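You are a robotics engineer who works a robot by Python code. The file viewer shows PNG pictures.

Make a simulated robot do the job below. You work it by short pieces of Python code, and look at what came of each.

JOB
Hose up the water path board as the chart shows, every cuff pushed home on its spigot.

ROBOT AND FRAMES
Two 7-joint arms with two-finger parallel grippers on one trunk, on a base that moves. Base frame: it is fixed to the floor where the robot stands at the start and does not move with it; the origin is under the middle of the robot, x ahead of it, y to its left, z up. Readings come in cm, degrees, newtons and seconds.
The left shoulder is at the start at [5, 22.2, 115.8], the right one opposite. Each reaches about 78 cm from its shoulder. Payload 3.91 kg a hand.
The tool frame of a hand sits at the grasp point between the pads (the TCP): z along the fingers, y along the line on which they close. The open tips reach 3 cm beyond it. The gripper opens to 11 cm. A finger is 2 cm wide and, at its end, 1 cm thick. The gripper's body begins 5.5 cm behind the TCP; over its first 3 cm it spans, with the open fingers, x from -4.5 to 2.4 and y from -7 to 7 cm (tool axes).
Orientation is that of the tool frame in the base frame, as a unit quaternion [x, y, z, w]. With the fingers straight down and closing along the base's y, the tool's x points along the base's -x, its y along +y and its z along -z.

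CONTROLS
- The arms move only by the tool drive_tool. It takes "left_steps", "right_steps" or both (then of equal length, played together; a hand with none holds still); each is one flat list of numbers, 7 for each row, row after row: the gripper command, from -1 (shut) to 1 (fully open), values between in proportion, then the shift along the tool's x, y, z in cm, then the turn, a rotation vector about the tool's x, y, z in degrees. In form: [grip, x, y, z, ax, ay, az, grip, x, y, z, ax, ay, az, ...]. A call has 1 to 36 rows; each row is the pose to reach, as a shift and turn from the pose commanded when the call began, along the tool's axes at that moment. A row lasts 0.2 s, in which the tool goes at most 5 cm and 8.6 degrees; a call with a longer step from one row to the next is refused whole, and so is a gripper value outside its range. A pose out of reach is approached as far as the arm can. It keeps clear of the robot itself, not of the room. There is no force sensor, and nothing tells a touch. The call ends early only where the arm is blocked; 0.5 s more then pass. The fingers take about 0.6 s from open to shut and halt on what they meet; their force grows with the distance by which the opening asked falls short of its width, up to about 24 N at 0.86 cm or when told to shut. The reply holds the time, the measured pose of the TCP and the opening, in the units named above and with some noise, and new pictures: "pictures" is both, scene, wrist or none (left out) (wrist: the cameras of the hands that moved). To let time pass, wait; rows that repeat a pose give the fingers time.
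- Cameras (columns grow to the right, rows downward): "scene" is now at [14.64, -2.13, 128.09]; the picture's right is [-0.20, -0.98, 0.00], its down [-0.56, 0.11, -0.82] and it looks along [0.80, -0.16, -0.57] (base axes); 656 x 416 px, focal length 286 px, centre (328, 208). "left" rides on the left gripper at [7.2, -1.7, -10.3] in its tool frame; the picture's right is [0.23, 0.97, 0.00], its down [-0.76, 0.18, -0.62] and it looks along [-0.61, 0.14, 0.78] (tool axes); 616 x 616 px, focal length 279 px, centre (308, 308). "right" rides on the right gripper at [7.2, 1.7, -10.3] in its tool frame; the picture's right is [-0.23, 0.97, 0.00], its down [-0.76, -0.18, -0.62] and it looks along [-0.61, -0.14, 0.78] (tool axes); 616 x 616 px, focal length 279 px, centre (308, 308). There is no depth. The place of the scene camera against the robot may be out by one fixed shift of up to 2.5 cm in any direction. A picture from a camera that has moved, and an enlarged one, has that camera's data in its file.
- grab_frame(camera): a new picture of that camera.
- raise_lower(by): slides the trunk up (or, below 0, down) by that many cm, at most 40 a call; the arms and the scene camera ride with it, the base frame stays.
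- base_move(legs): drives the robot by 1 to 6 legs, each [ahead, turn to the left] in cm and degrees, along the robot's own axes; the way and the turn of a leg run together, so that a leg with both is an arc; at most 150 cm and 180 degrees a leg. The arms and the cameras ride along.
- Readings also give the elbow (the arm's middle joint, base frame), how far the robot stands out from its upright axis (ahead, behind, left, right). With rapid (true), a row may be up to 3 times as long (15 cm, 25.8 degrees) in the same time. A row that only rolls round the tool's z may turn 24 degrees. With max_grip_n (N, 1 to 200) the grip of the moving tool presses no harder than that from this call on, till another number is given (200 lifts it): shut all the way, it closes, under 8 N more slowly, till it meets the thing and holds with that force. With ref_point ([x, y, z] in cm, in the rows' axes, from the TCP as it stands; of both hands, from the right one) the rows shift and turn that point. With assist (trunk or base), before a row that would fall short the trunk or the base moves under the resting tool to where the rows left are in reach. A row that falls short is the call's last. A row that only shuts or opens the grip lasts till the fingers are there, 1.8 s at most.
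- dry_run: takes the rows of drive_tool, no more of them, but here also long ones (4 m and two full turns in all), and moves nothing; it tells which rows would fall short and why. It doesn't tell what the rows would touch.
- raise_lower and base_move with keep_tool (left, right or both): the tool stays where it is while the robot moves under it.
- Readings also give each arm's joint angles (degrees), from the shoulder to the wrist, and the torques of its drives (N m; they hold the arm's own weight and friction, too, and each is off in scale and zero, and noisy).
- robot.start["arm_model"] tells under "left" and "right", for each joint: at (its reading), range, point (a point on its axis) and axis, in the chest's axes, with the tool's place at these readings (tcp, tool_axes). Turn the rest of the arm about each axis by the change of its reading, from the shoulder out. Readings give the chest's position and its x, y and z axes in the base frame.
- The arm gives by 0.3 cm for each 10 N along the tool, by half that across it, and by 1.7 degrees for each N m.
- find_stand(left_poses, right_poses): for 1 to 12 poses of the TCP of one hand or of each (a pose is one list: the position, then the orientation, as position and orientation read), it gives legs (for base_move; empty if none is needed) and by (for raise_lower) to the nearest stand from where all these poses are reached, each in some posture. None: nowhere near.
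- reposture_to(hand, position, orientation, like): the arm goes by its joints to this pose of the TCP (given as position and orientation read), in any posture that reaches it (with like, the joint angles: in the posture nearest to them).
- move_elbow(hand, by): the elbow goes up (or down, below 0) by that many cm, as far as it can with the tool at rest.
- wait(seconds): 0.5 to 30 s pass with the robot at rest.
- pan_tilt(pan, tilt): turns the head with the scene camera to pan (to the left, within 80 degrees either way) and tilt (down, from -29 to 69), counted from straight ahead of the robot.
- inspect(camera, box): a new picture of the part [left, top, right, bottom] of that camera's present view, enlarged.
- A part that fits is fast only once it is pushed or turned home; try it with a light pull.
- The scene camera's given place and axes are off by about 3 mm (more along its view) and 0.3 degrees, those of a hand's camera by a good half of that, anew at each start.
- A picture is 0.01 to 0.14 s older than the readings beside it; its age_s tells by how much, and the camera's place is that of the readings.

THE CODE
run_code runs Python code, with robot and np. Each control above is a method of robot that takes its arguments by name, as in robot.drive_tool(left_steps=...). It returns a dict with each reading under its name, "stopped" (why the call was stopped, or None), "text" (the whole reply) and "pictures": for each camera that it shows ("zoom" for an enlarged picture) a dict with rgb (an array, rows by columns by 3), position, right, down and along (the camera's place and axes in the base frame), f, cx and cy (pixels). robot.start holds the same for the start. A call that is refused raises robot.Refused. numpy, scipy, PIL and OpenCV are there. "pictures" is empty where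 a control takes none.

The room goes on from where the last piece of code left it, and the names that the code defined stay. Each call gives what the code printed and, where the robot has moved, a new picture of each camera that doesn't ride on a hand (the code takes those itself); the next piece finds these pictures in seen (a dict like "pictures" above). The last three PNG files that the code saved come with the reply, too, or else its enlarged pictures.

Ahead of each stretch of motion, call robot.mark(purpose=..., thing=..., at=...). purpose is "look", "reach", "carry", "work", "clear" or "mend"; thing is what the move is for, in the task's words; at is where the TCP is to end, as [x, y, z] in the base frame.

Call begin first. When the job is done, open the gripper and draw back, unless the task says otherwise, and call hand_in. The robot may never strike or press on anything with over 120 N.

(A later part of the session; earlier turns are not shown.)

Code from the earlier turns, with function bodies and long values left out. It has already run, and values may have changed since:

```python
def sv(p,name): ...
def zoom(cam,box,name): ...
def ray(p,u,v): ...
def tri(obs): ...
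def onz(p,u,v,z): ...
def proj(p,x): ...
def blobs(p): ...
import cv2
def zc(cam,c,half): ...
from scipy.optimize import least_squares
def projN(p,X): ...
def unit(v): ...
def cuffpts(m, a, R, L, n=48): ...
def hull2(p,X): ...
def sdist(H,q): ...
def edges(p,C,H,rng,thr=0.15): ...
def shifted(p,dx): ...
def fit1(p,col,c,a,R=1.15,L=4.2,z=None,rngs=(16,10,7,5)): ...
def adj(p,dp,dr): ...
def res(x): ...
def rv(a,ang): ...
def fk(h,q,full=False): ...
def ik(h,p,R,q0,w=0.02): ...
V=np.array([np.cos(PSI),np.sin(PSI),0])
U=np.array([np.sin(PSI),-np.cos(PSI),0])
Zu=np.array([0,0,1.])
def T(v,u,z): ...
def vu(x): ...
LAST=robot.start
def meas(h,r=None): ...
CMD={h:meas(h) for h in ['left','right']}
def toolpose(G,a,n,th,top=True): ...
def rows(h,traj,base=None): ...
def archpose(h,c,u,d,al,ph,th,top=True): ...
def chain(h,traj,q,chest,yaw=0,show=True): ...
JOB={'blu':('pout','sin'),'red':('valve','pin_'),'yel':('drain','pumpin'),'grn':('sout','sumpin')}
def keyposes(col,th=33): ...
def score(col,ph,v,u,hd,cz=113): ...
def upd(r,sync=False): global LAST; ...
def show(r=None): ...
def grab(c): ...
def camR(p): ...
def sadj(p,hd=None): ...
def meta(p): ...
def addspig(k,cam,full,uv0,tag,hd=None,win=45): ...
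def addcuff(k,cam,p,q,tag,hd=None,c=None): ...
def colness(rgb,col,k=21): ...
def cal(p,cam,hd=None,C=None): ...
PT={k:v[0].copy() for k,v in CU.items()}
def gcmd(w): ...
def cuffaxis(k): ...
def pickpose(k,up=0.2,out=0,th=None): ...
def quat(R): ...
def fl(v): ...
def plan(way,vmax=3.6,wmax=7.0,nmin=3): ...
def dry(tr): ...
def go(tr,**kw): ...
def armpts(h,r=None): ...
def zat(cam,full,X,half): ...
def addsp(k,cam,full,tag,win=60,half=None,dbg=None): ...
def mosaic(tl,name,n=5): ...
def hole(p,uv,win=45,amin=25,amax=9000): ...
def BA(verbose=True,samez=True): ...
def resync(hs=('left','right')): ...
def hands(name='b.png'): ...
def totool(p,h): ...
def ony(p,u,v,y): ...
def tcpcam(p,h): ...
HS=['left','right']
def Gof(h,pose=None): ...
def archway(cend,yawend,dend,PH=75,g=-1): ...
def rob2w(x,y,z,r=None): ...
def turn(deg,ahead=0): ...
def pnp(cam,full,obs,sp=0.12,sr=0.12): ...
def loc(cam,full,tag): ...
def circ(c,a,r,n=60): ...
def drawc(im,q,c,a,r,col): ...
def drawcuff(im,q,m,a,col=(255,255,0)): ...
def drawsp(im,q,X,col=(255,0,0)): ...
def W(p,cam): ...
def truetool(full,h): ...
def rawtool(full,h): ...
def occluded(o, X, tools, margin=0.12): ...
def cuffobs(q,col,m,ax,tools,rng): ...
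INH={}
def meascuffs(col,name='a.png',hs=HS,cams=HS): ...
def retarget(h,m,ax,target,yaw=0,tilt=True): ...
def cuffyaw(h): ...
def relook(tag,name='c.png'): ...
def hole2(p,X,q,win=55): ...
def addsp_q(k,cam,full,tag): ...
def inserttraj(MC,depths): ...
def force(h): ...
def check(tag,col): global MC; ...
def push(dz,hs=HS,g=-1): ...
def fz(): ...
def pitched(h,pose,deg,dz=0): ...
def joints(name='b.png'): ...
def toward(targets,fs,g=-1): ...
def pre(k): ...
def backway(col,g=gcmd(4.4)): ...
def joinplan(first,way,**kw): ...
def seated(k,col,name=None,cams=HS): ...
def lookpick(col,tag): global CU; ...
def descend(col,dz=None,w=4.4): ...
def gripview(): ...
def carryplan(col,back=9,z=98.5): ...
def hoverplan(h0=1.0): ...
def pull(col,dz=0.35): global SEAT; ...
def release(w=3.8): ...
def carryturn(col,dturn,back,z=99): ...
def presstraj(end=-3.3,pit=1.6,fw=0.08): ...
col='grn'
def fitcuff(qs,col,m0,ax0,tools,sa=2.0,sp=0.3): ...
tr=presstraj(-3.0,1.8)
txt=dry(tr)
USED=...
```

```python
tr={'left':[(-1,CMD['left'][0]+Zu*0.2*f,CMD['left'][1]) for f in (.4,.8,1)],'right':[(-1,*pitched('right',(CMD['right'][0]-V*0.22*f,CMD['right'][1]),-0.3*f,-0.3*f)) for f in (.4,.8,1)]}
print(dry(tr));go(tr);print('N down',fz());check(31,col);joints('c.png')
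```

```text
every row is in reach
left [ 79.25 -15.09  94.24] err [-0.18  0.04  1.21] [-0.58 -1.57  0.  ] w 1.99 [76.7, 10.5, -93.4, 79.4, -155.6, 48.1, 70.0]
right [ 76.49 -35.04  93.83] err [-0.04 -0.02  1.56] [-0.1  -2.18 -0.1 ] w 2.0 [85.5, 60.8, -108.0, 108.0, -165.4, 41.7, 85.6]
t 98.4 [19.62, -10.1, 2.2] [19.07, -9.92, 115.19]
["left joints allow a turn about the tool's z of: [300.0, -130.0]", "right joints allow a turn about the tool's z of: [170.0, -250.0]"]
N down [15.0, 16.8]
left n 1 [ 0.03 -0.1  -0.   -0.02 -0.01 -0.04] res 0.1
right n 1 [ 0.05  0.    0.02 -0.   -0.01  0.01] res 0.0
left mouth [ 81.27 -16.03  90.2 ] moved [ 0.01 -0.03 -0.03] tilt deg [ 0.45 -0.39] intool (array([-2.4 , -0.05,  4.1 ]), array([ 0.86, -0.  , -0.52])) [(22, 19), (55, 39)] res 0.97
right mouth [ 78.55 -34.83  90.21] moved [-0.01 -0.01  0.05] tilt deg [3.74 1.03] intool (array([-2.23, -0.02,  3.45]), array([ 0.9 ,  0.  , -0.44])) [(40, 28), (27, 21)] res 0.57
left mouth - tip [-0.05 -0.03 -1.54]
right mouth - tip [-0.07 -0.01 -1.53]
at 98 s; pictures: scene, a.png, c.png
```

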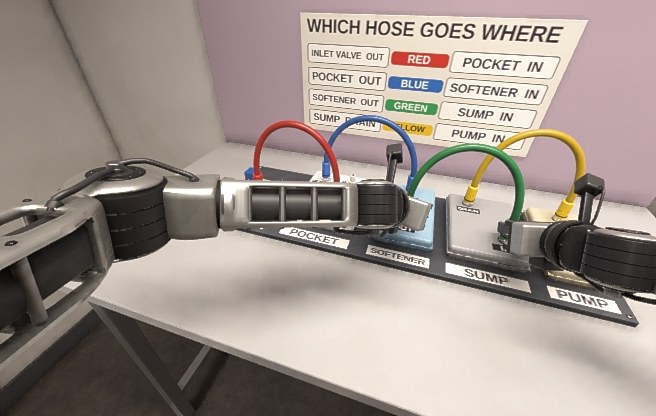

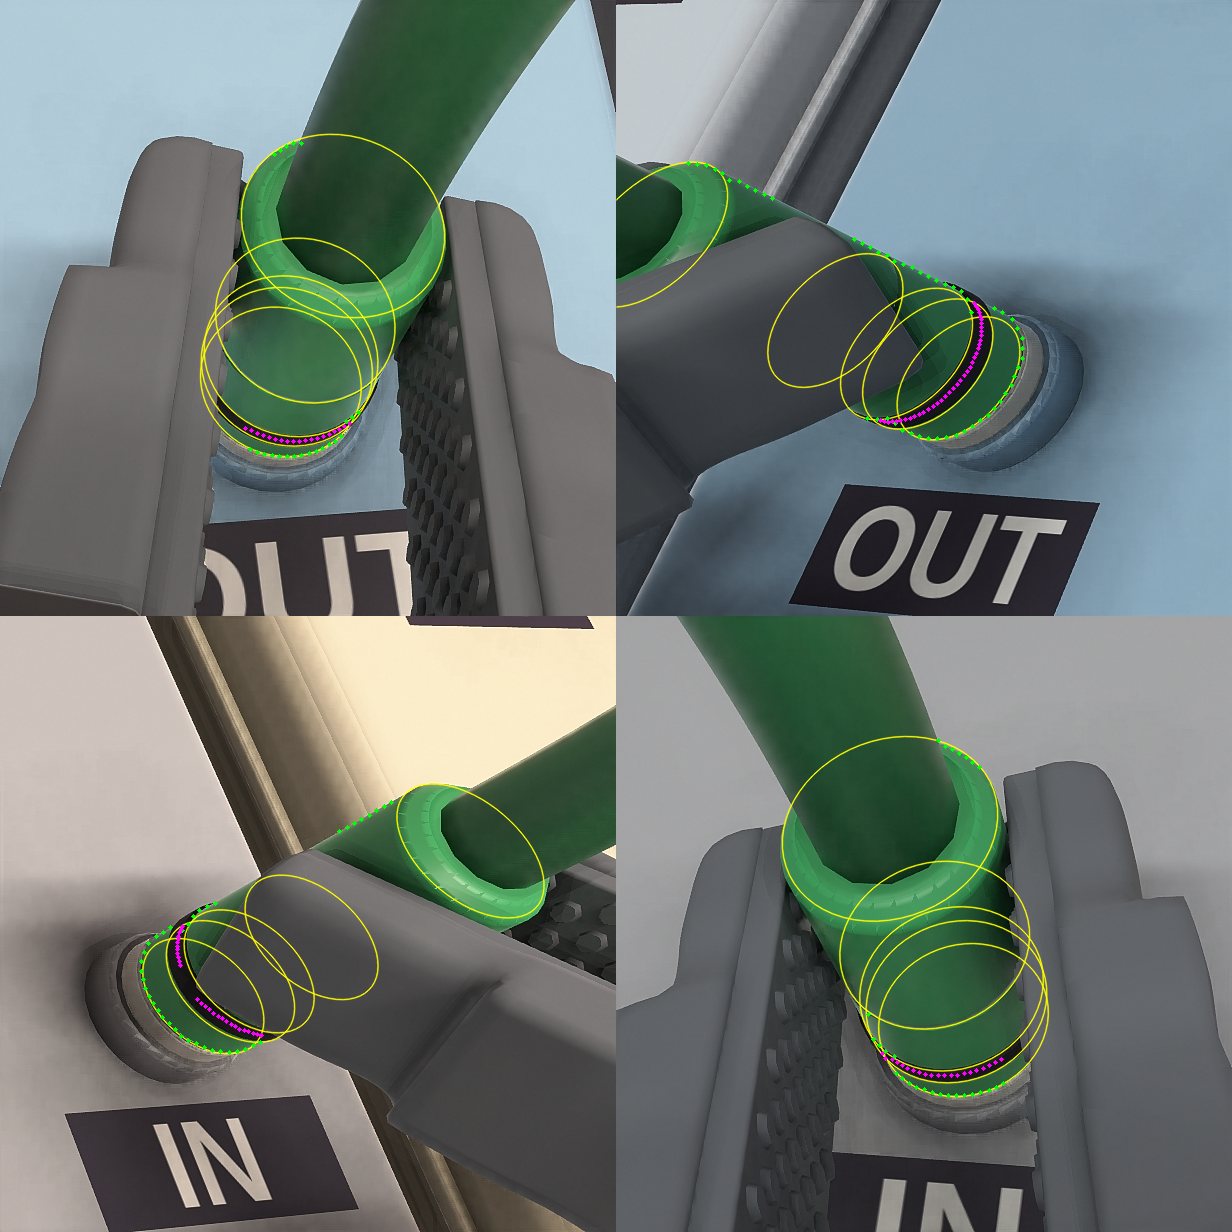

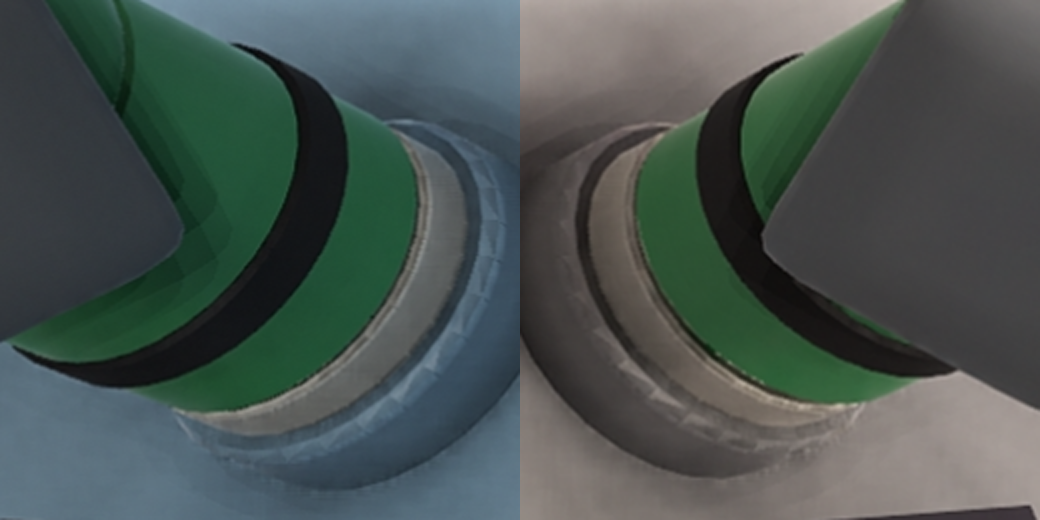

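```python
tr={'right':[(-1,CMD['right'][0]-V*0.33*f+Zu*0.1*f,CMD['right'][1]) for f in (.5,1)]}
print(dry(tr));go(tr);print('N down',fz());check(32,col);joints('c.png')
```

```text
every row is in reach
left [ 79.26 -15.09  94.24] err [-0.17  0.04  1.21] [-0.52 -1.26  0.02] w 1.99 [76.7, 10.5, -93.5, 79.5, -155.6, 48.1, 70.0]
right [ 76.45 -34.92  93.86] err [0.24 0.05 1.49] [ 0.02 -2.48 -0.04] w 2.0 [82.6, 61.3, -104.8, 108.2, -165.8, 42.1, 84.3]
t 99.0 [19.62, -10.1, 2.2] [19.17, -10.03, 115.46]
["right joints allow a turn about the tool's z of: [170.0, -250.0]"]
N down [15.9, 16.8]
left n 1 [ 0.03 -0.    0.04  0.   -0.02 -0.01] res 0.0
right n 1 [ 0.14 -0.01  0.06 -0.01 -0.03  0.02] res 0.1
left mouth [ 81.3  -15.99  90.18] moved [-0.    0.01  0.01] tilt deg [ 0.47 -0.25] intool (array([-2.4 , -0.06,  4.09]), array([ 0.86, -0.  , -0.52])) [(22, 19), (55, 39)] res 0.59
right mouth [ 78.54 -34.8   90.21] moved [ 0.01  0.   -0.01] tilt deg [3.68 1.02] intool (array([-2.24, -0.02,  3.46]), array([ 0.9 ,  0.  , -0.44])) [(40, 30), (28, 22)] res 0.74
left mouth - tip [-0.02  0.01 -1.55]
right mouth - tip [-0.08  0.02 -1.53]
at 99 s; pictures: scene, a.png, c.png
```

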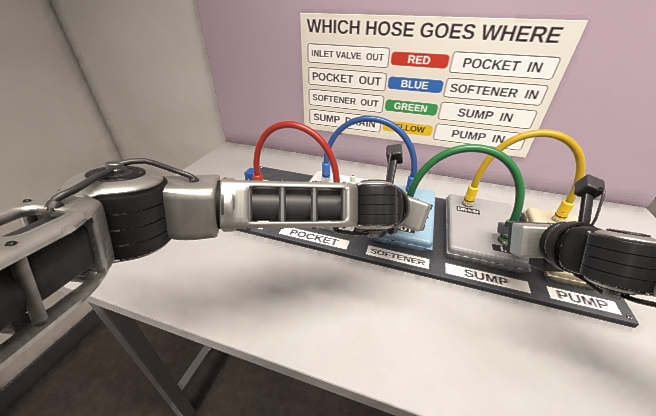

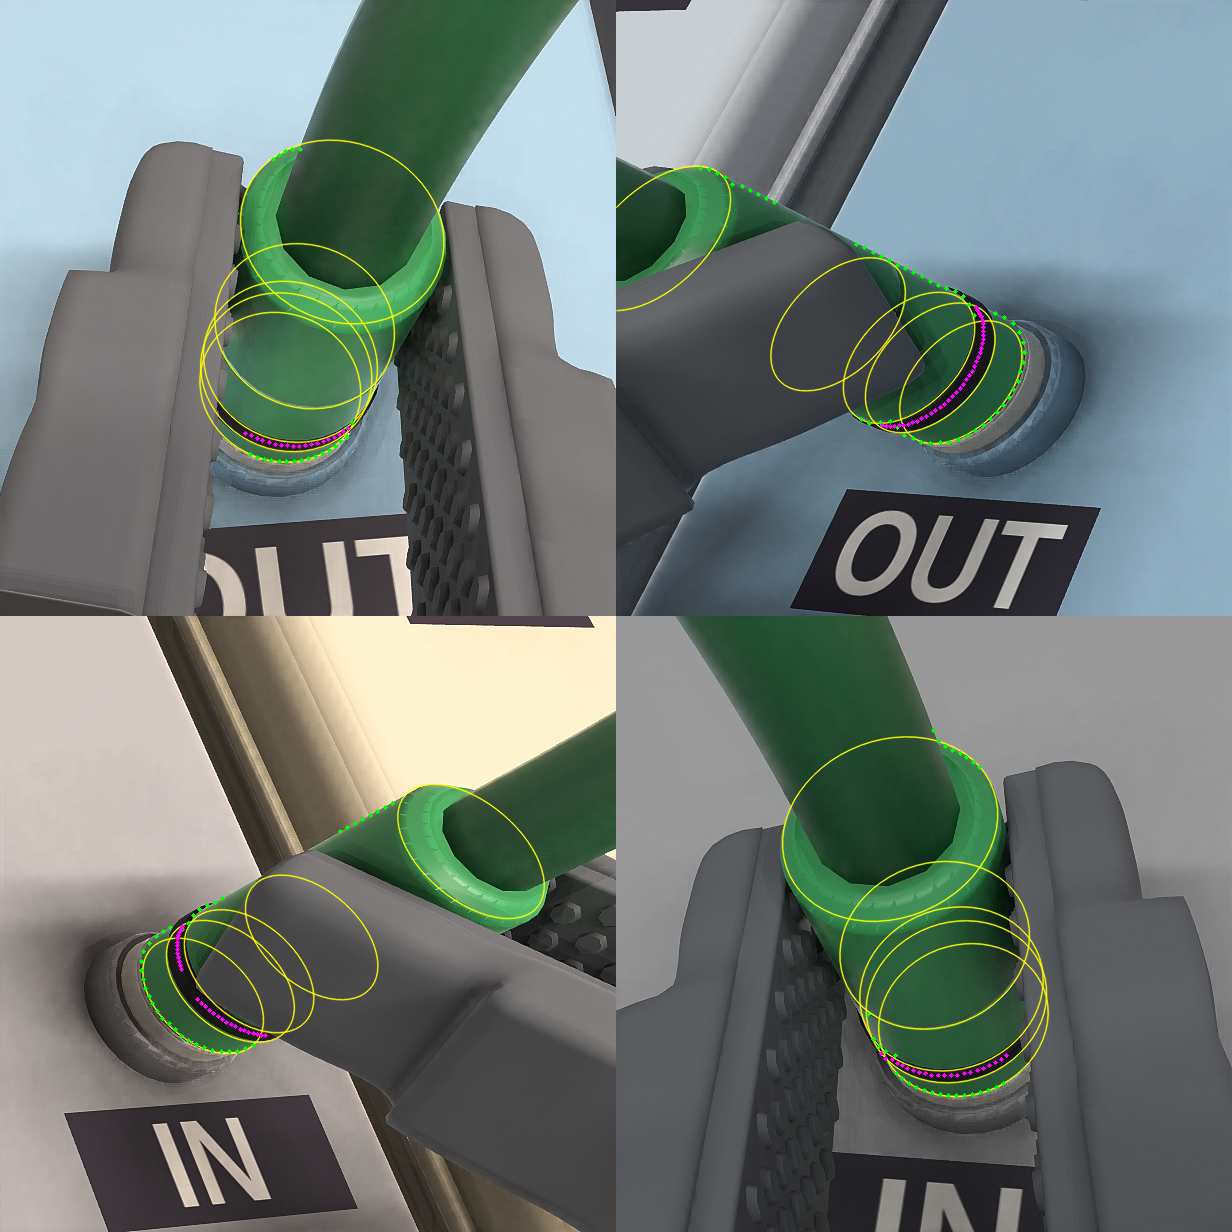

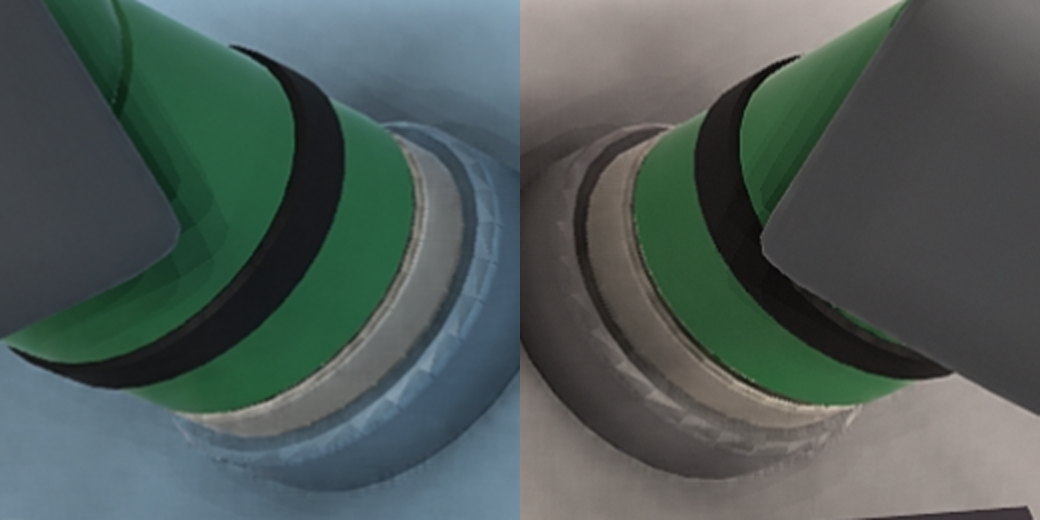

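```python
SEAT={h:meas(h) for h in HS};SEAT['right']=(SEAT['right'][0]-V*0.15,SEAT['right'][1])
robot.mark(purpose='work',thing='green hose cuffs (light pull)',at=fl(SEAT['right'][0]+Zu*.35))
go(toward({h:(SEAT[h][0]+Zu*.35,SEAT[h][1]) for h in HS},[.3,.6,.85,1]));print('N down',fz(),[meas(h)[0]-SEAT[h][0] for h in HS])
check(33,col);joints('a.png')
```

```text
left [ 79.27 -15.11  94.26] err [ 0.01 -0.02 -0.33] [0.37 0.29 0.15] w 1.99 [77.2, 10.9, -93.2, 80.8, -155.2, 49.5, 70.0]
right [ 76.46 -34.95  93.87] err [ 0.16 -0.05 -0.34] [ 0.3   0.27 -0.08] w 2.0 [78.0, 62.5, -98.2, 109.3, -164.1, 43.1, 80.2]
t 100.1 [19.62, -10.1, 2.2] [19.75, -10.06, 115.26]
["left joints allow a turn about the tool's z of: [300.0, -120.0]", "right joints allow a turn about the tool's z of: [170.0, -250.0]"]
N down [-4.2, -3.7] [array([ 0.01, -0.02,  0.02]), array([ 0.16, -0.05,  0.01])]
left n 1 [ 0.02 -0.02  0.01 -0.   -0.01 -0.01] res 0.0
right n 1 [ 0.   -0.09  0.06 -0.03 -0.01 -0.01] res 0.1
left mouth [ 81.34 -15.99  90.1 ] moved [ 0.02 -0.01 -0.07] tilt deg [ 0.36 -0.4 ] intool (array([-2.44, -0.06,  4.14]), array([ 0.85, -0.  , -0.53])) [(24, 19), (55, 40)] res 0.56
right mouth [ 78.56 -34.83  90.14] moved [ 0.01  0.01 -0.02] tilt deg [4.34 0.83] intool (array([-2.25, -0.03,  3.48]), array([ 0.9 , -0.  , -0.44])) [(41, 30), (26, 22)] res 0.9
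left mouth - tip [ 0.02  0.01 -1.64]
right mouth - tip [-0.06 -0.01 -1.6 ]
at 100 s; pictures: scene, c.png, a.png
```

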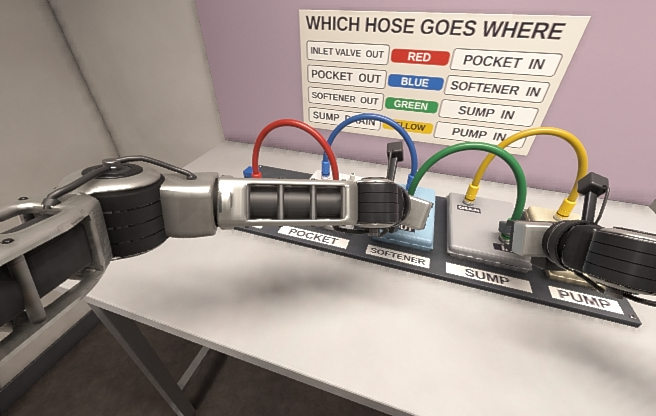

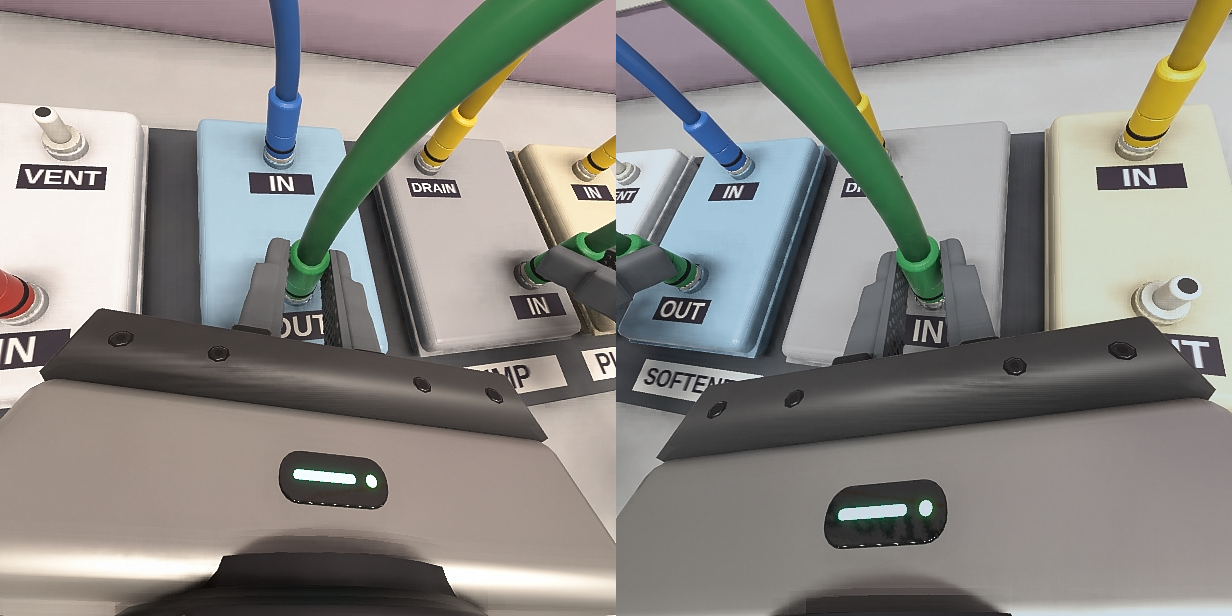

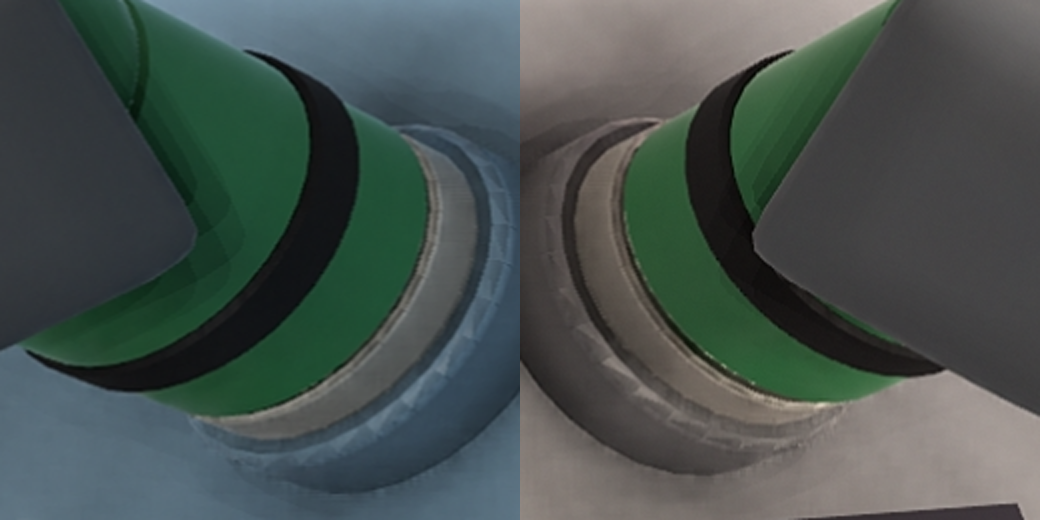

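```python
robot.mark(purpose='clear',thing='green hose',at=fl(SEAT['right'][0]-SEAT['right'][1][:,2]*14))
go(release(4.2));relook(34)
mosaic(seated('sout','grn',cams=['left'])+seated('sumpin','grn',cams=['right']),'b.png',2);joints('a.png')
```

```text
left [ 79.27 -15.33  94.25] err [ 0.01 -0.24  0.06] [ 0.15 -0.03 -0.04] w 4.18 [77.0, 10.8, -93.1, 80.7, -155.7, 49.1, 70.2]
right [ 76.44 -34.96  93.72] err [ 0.14 -0.06 -0.09] [ 0.38 -0.33  0.07] w 4.17 [71.6, 62.7, -90.8, 109.3, -164.2, 43.7, 77.0]
t 101.0 [19.62, -10.11, 2.2] [19.51, -10.04, 115.18]
["left joints allow a turn about the tool's z of: [300.0, -120.0]", "right joints allow a turn about the tool's z of: [170.0, -250.0]"]
left n 1 [-0.02  0.05 -0.    0.01  0.01  0.02] res 0.0
right n 1 [-0.13 -0.11  0.02 -0.03  0.02 -0.03] res 0.1
sout mouth - tip [-0.08  0.12 -1.28] tilt [-0.52 -0.43] [(82, 33)] 0.92
sumpin mouth - tip [-0.2  -0.05 -1.2 ] tilt [1.18 0.54] [(93, 33)] 1.1
at 101 s; pictures: scene, c.png, b.png, a.png
```

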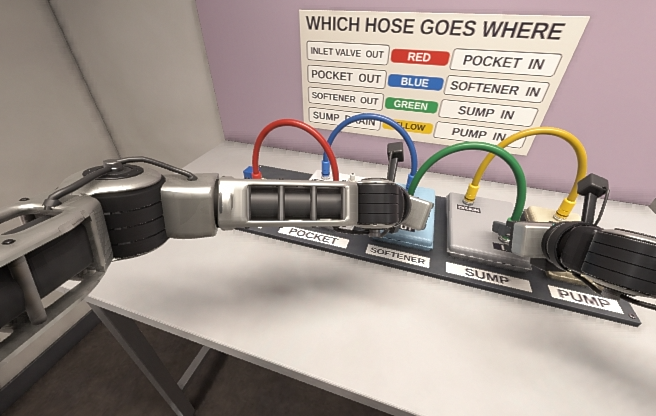

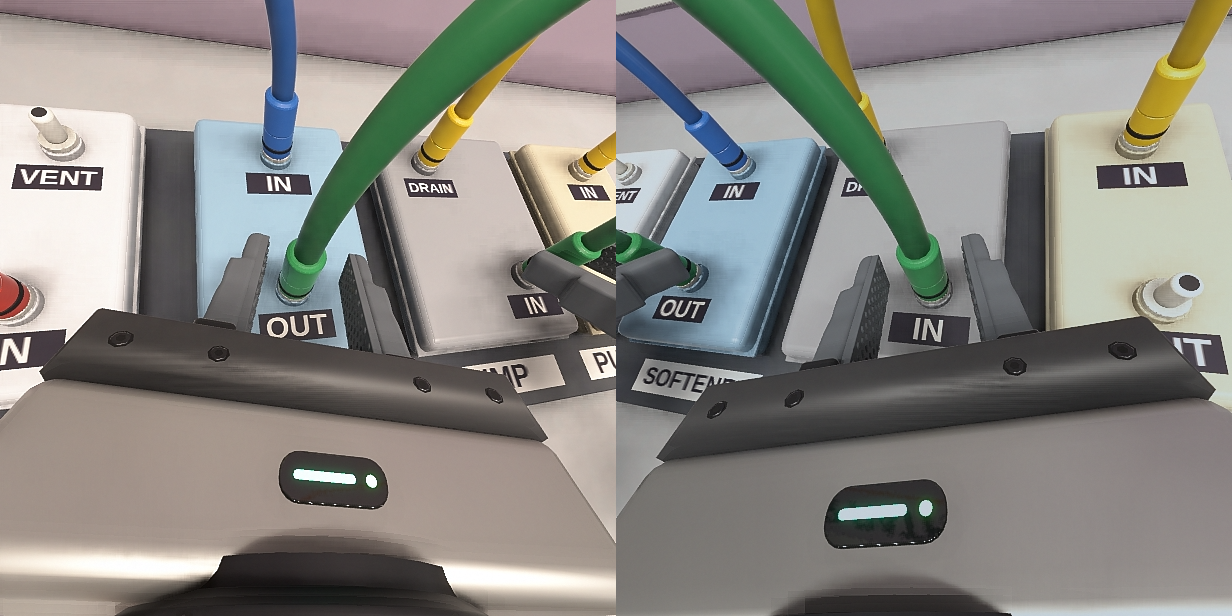

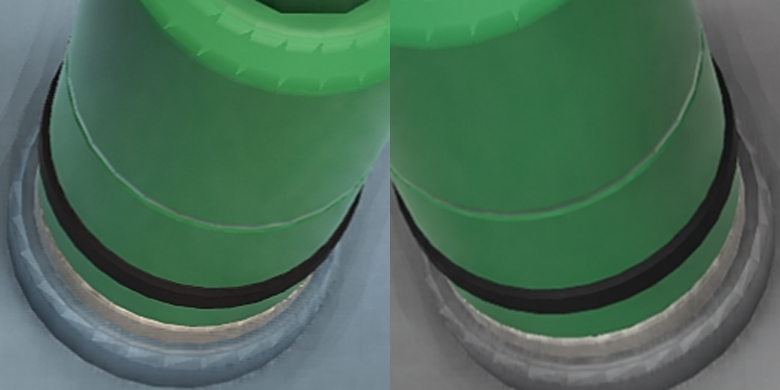

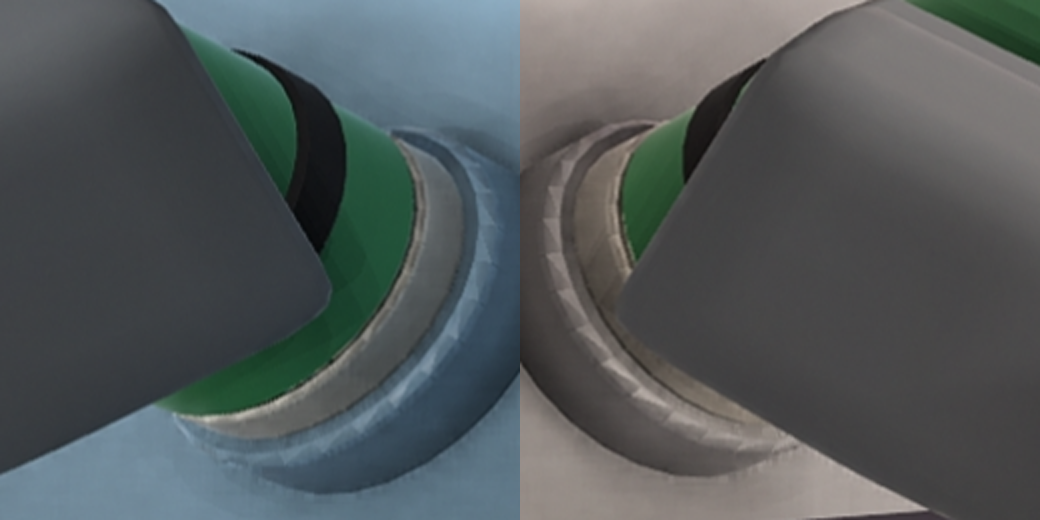

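```python
way={h:[(gcmd(4.6),SEAT[h][0]-SEAT[h][1][:,2]*5,SEAT[h][1]),(1.0,SEAT[h][0]-SEAT[h][1][:,2]*12+Zu*3+U*s*1.5,SEAT[h][1])] for h,s in [('left',-1),('right',1)]}
tr=plan(way,vmax=2.8);txt=dry(tr);print(len(tr['left']),txt)
if txt.startswith('every'):
    robot.mark(purpose='clear',thing='green hose',at=fl(tr['right'][-1][1]))
    go(tr);relook(35)
    ims=[]
    for k,c in [('sout','grn'),('sumpin','grn'),('sin','blu'),('pout','blu'),('pin_','red'),('drain','yel'),('pumpin','yel')]:
        try: ims+=seated(k,c)
        except Exception as e: print(k,'not fitted',e)
    mosaic(ims,'a.png',4)
    S=grab('scene');zoom('scene',[230,90,630,330],'b.png')
```

```text
8 every row is in reach
left [ 70.14  -9.96 103.32] err [ 0.04 -0.37 -0.24] [-0.13 -0.13 -0.06] w 11.01 [85.3, 26.7, -89.0, 113.4, -149.0, 66.3, 73.4]
right [ 65.83 -37.56 102.83] err [ 0.06 -0.05 -0.06] [ 0.37  0.02 -0.18] w 11.01 [77.2, 84.8, -84.5, 136.3, -150.3, 51.7, 69.0]
t 103.1 [19.62, -10.11, 2.2] [19.64, -9.97, 115.41]
["left joints allow a turn about the tool's z of: [310.0, -130.0]", "right joints allow a turn about the tool's z of: [100.0, -240.0]"]
left n 2 [-0.07  0.06  0.06 -0.02  0.02  0.01] res 0.2
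right n 0 [0. 0. 0. 0. 0. 0.] res None
sout mouth - tip [-0.04  0.   -1.74] tilt [-0.98  0.16] [(103, 38), (108, 40)] 2.1
sumpin mouth - tip [-0.03 -0.06 -1.65] tilt [1.86 1.51] [(109, 40), (104, 38)] 2.58
sin mouth - tip [-0.03  0.01 -1.6 ] tilt [ 0.01 -0.08] [(108, 39), (110, 39)] 1.52
pout mouth - tip [-0.14 -0.07 -1.68] tilt [ 0.22 -0.46] [(45, 7), (111, 41)] 0.98
pin_ mouth - tip [-0.13 -0.06 -1.4 ] tilt [-0.68  0.15] [(90, 37), (105, 19)] 1.31
drain mouth - tip [ 0.02 -0.   -1.6 ] tilt [-0.77 -0.6 ] [(109, 40), (35, 0)] 1.01
pumpin mouth - tip [-0.41  0.04 -1.61] tilt [ 8.89 -2.49] [(67, 31), (107, 40)] 1.72
at 103 s; pictures: scene, c.png, a.png, b.png
```

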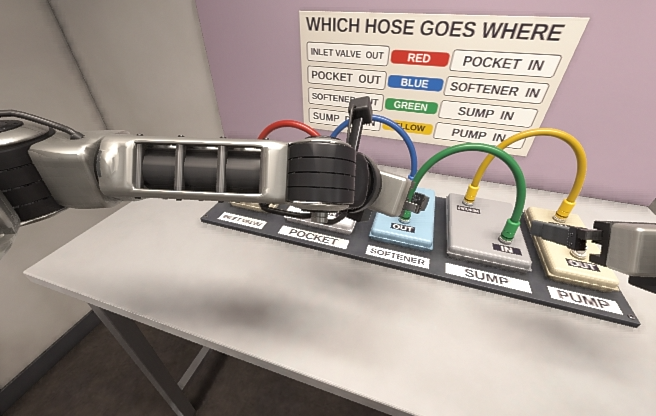

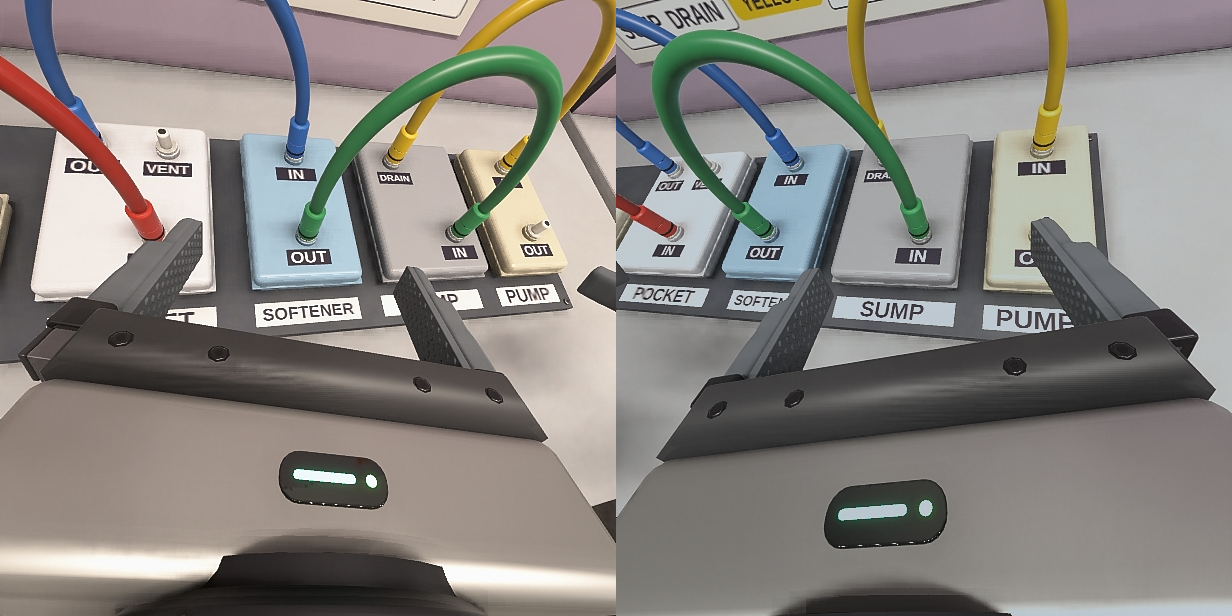

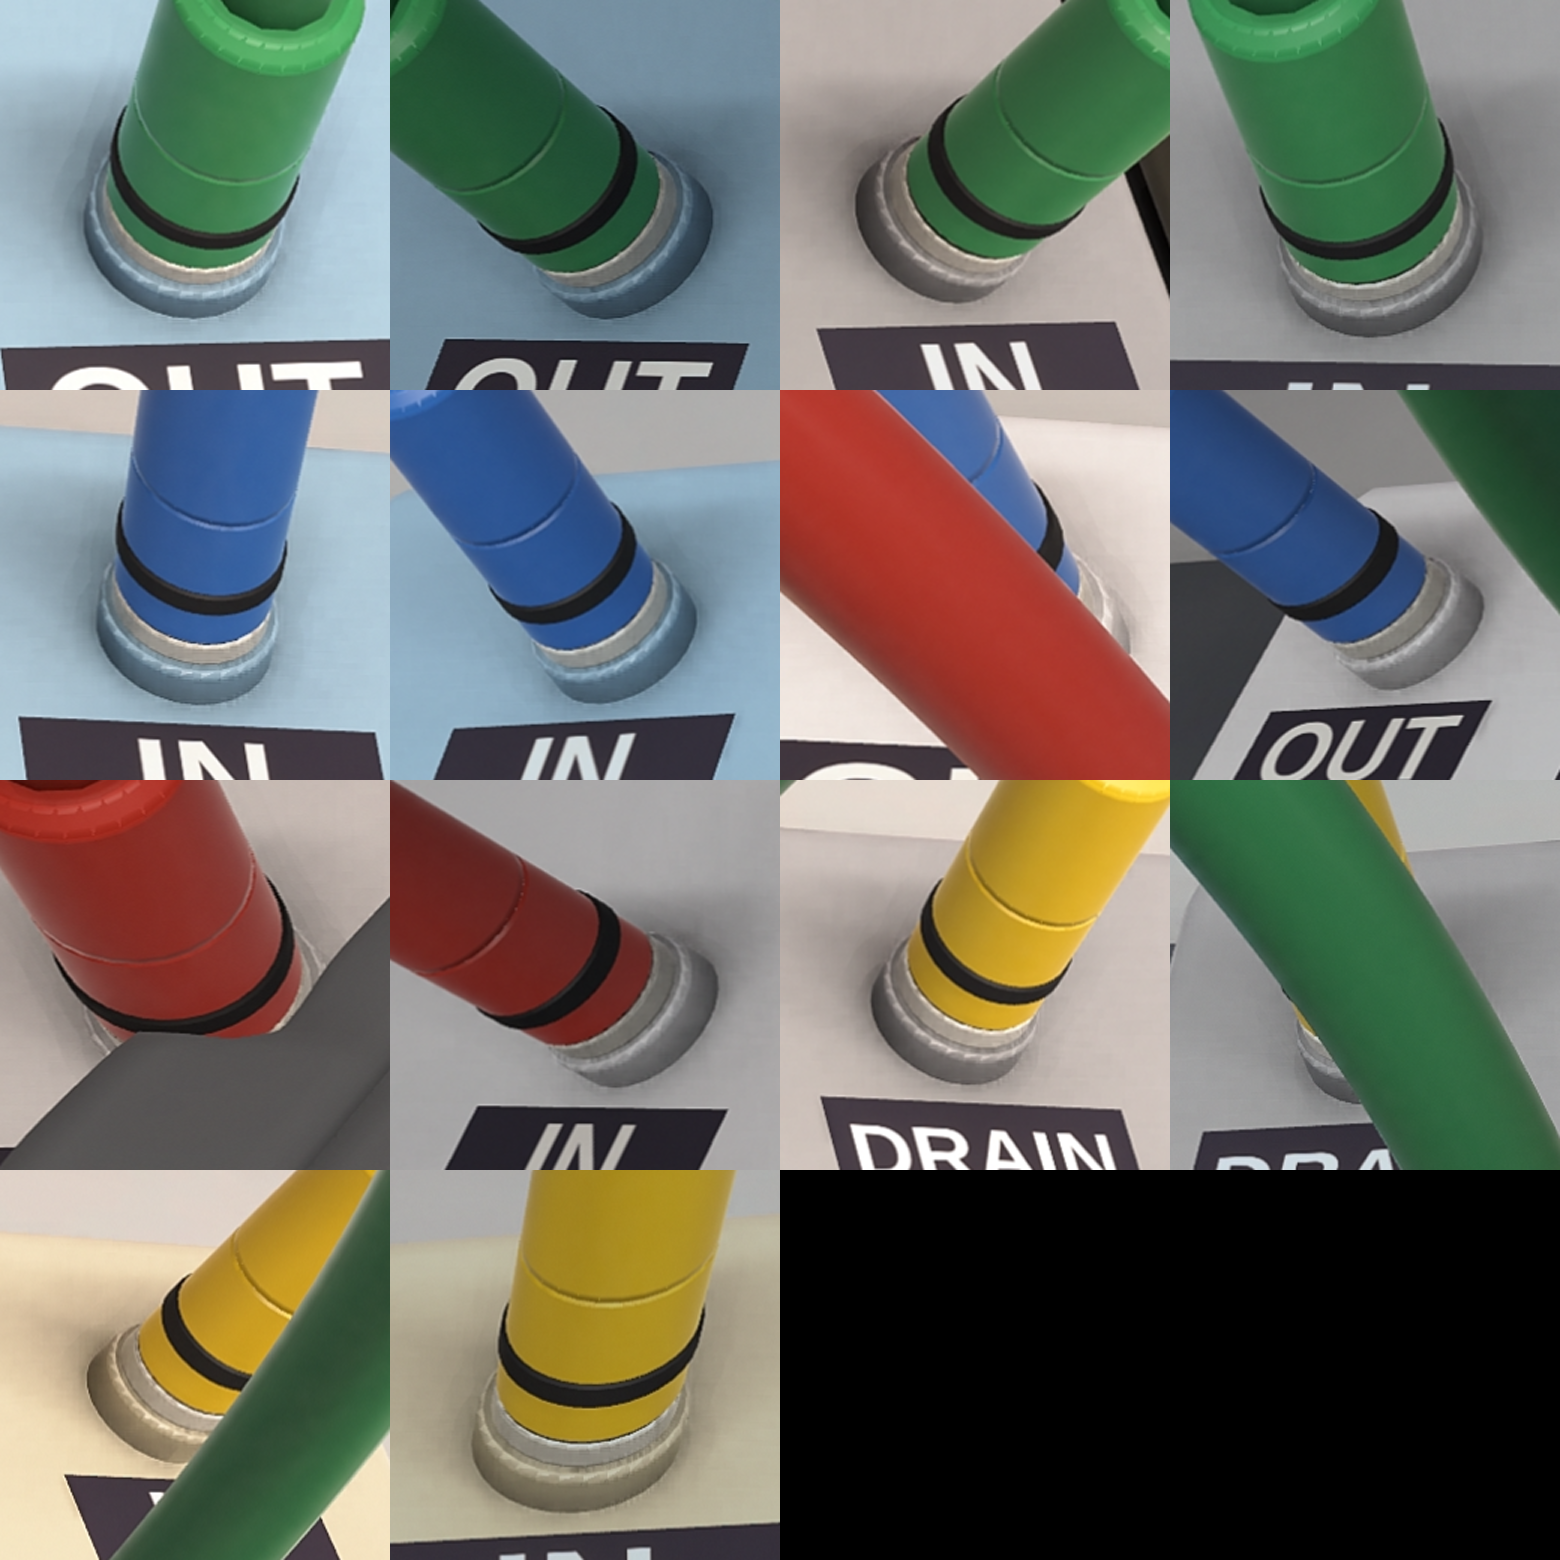

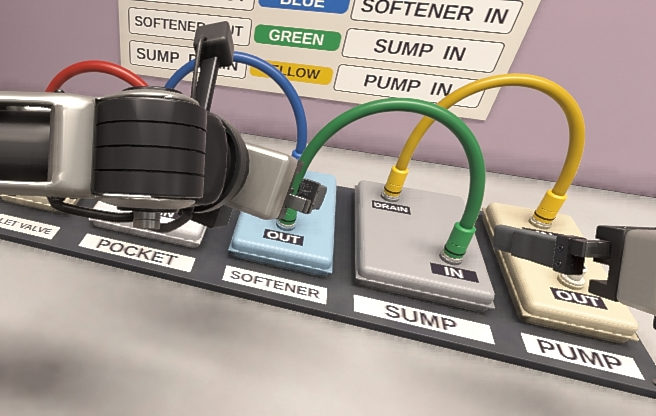

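```python
ims=[]
for k in ['sumpin','drain','pumpin','sout']:
    p=zc('scene',proj(cal(S,'scene'),PT[k]-Zu*1.0),35);c=proj(cal(p,'scene'),PT[k]-Zu*1.0)
    ims.append(cv2.resize(cv2.getRectSubPix(p['rgb'],(150,150),(float(c[0]),float(c[1]))),(450,450),interpolation=cv2.INTER_CUBIC))
mosaic(ims,'a.png',4)
for h in HS:
    p,R=meas(h);print(h,[vu(p+R@[0,s*6,3]) for s in (-1,1)])
```

```text
left [array([ 74.87,  -5.4 , 101.76]), array([ 71.75,   6.19, 101.74])]
right [array([ 71.54,  21.21, 101.29]), array([ 74.6 ,  32.81, 101.35])]
at 103 s; pictures: a.png
```

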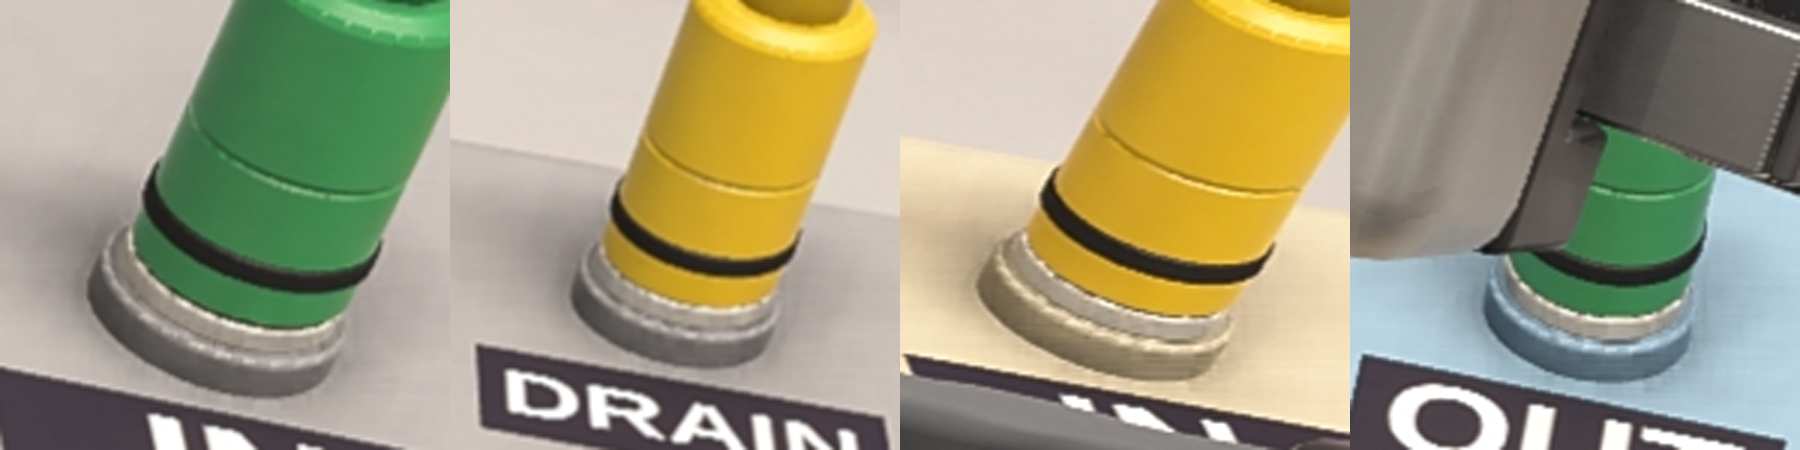

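Request:
hand_in()

```text
Handed in.
```

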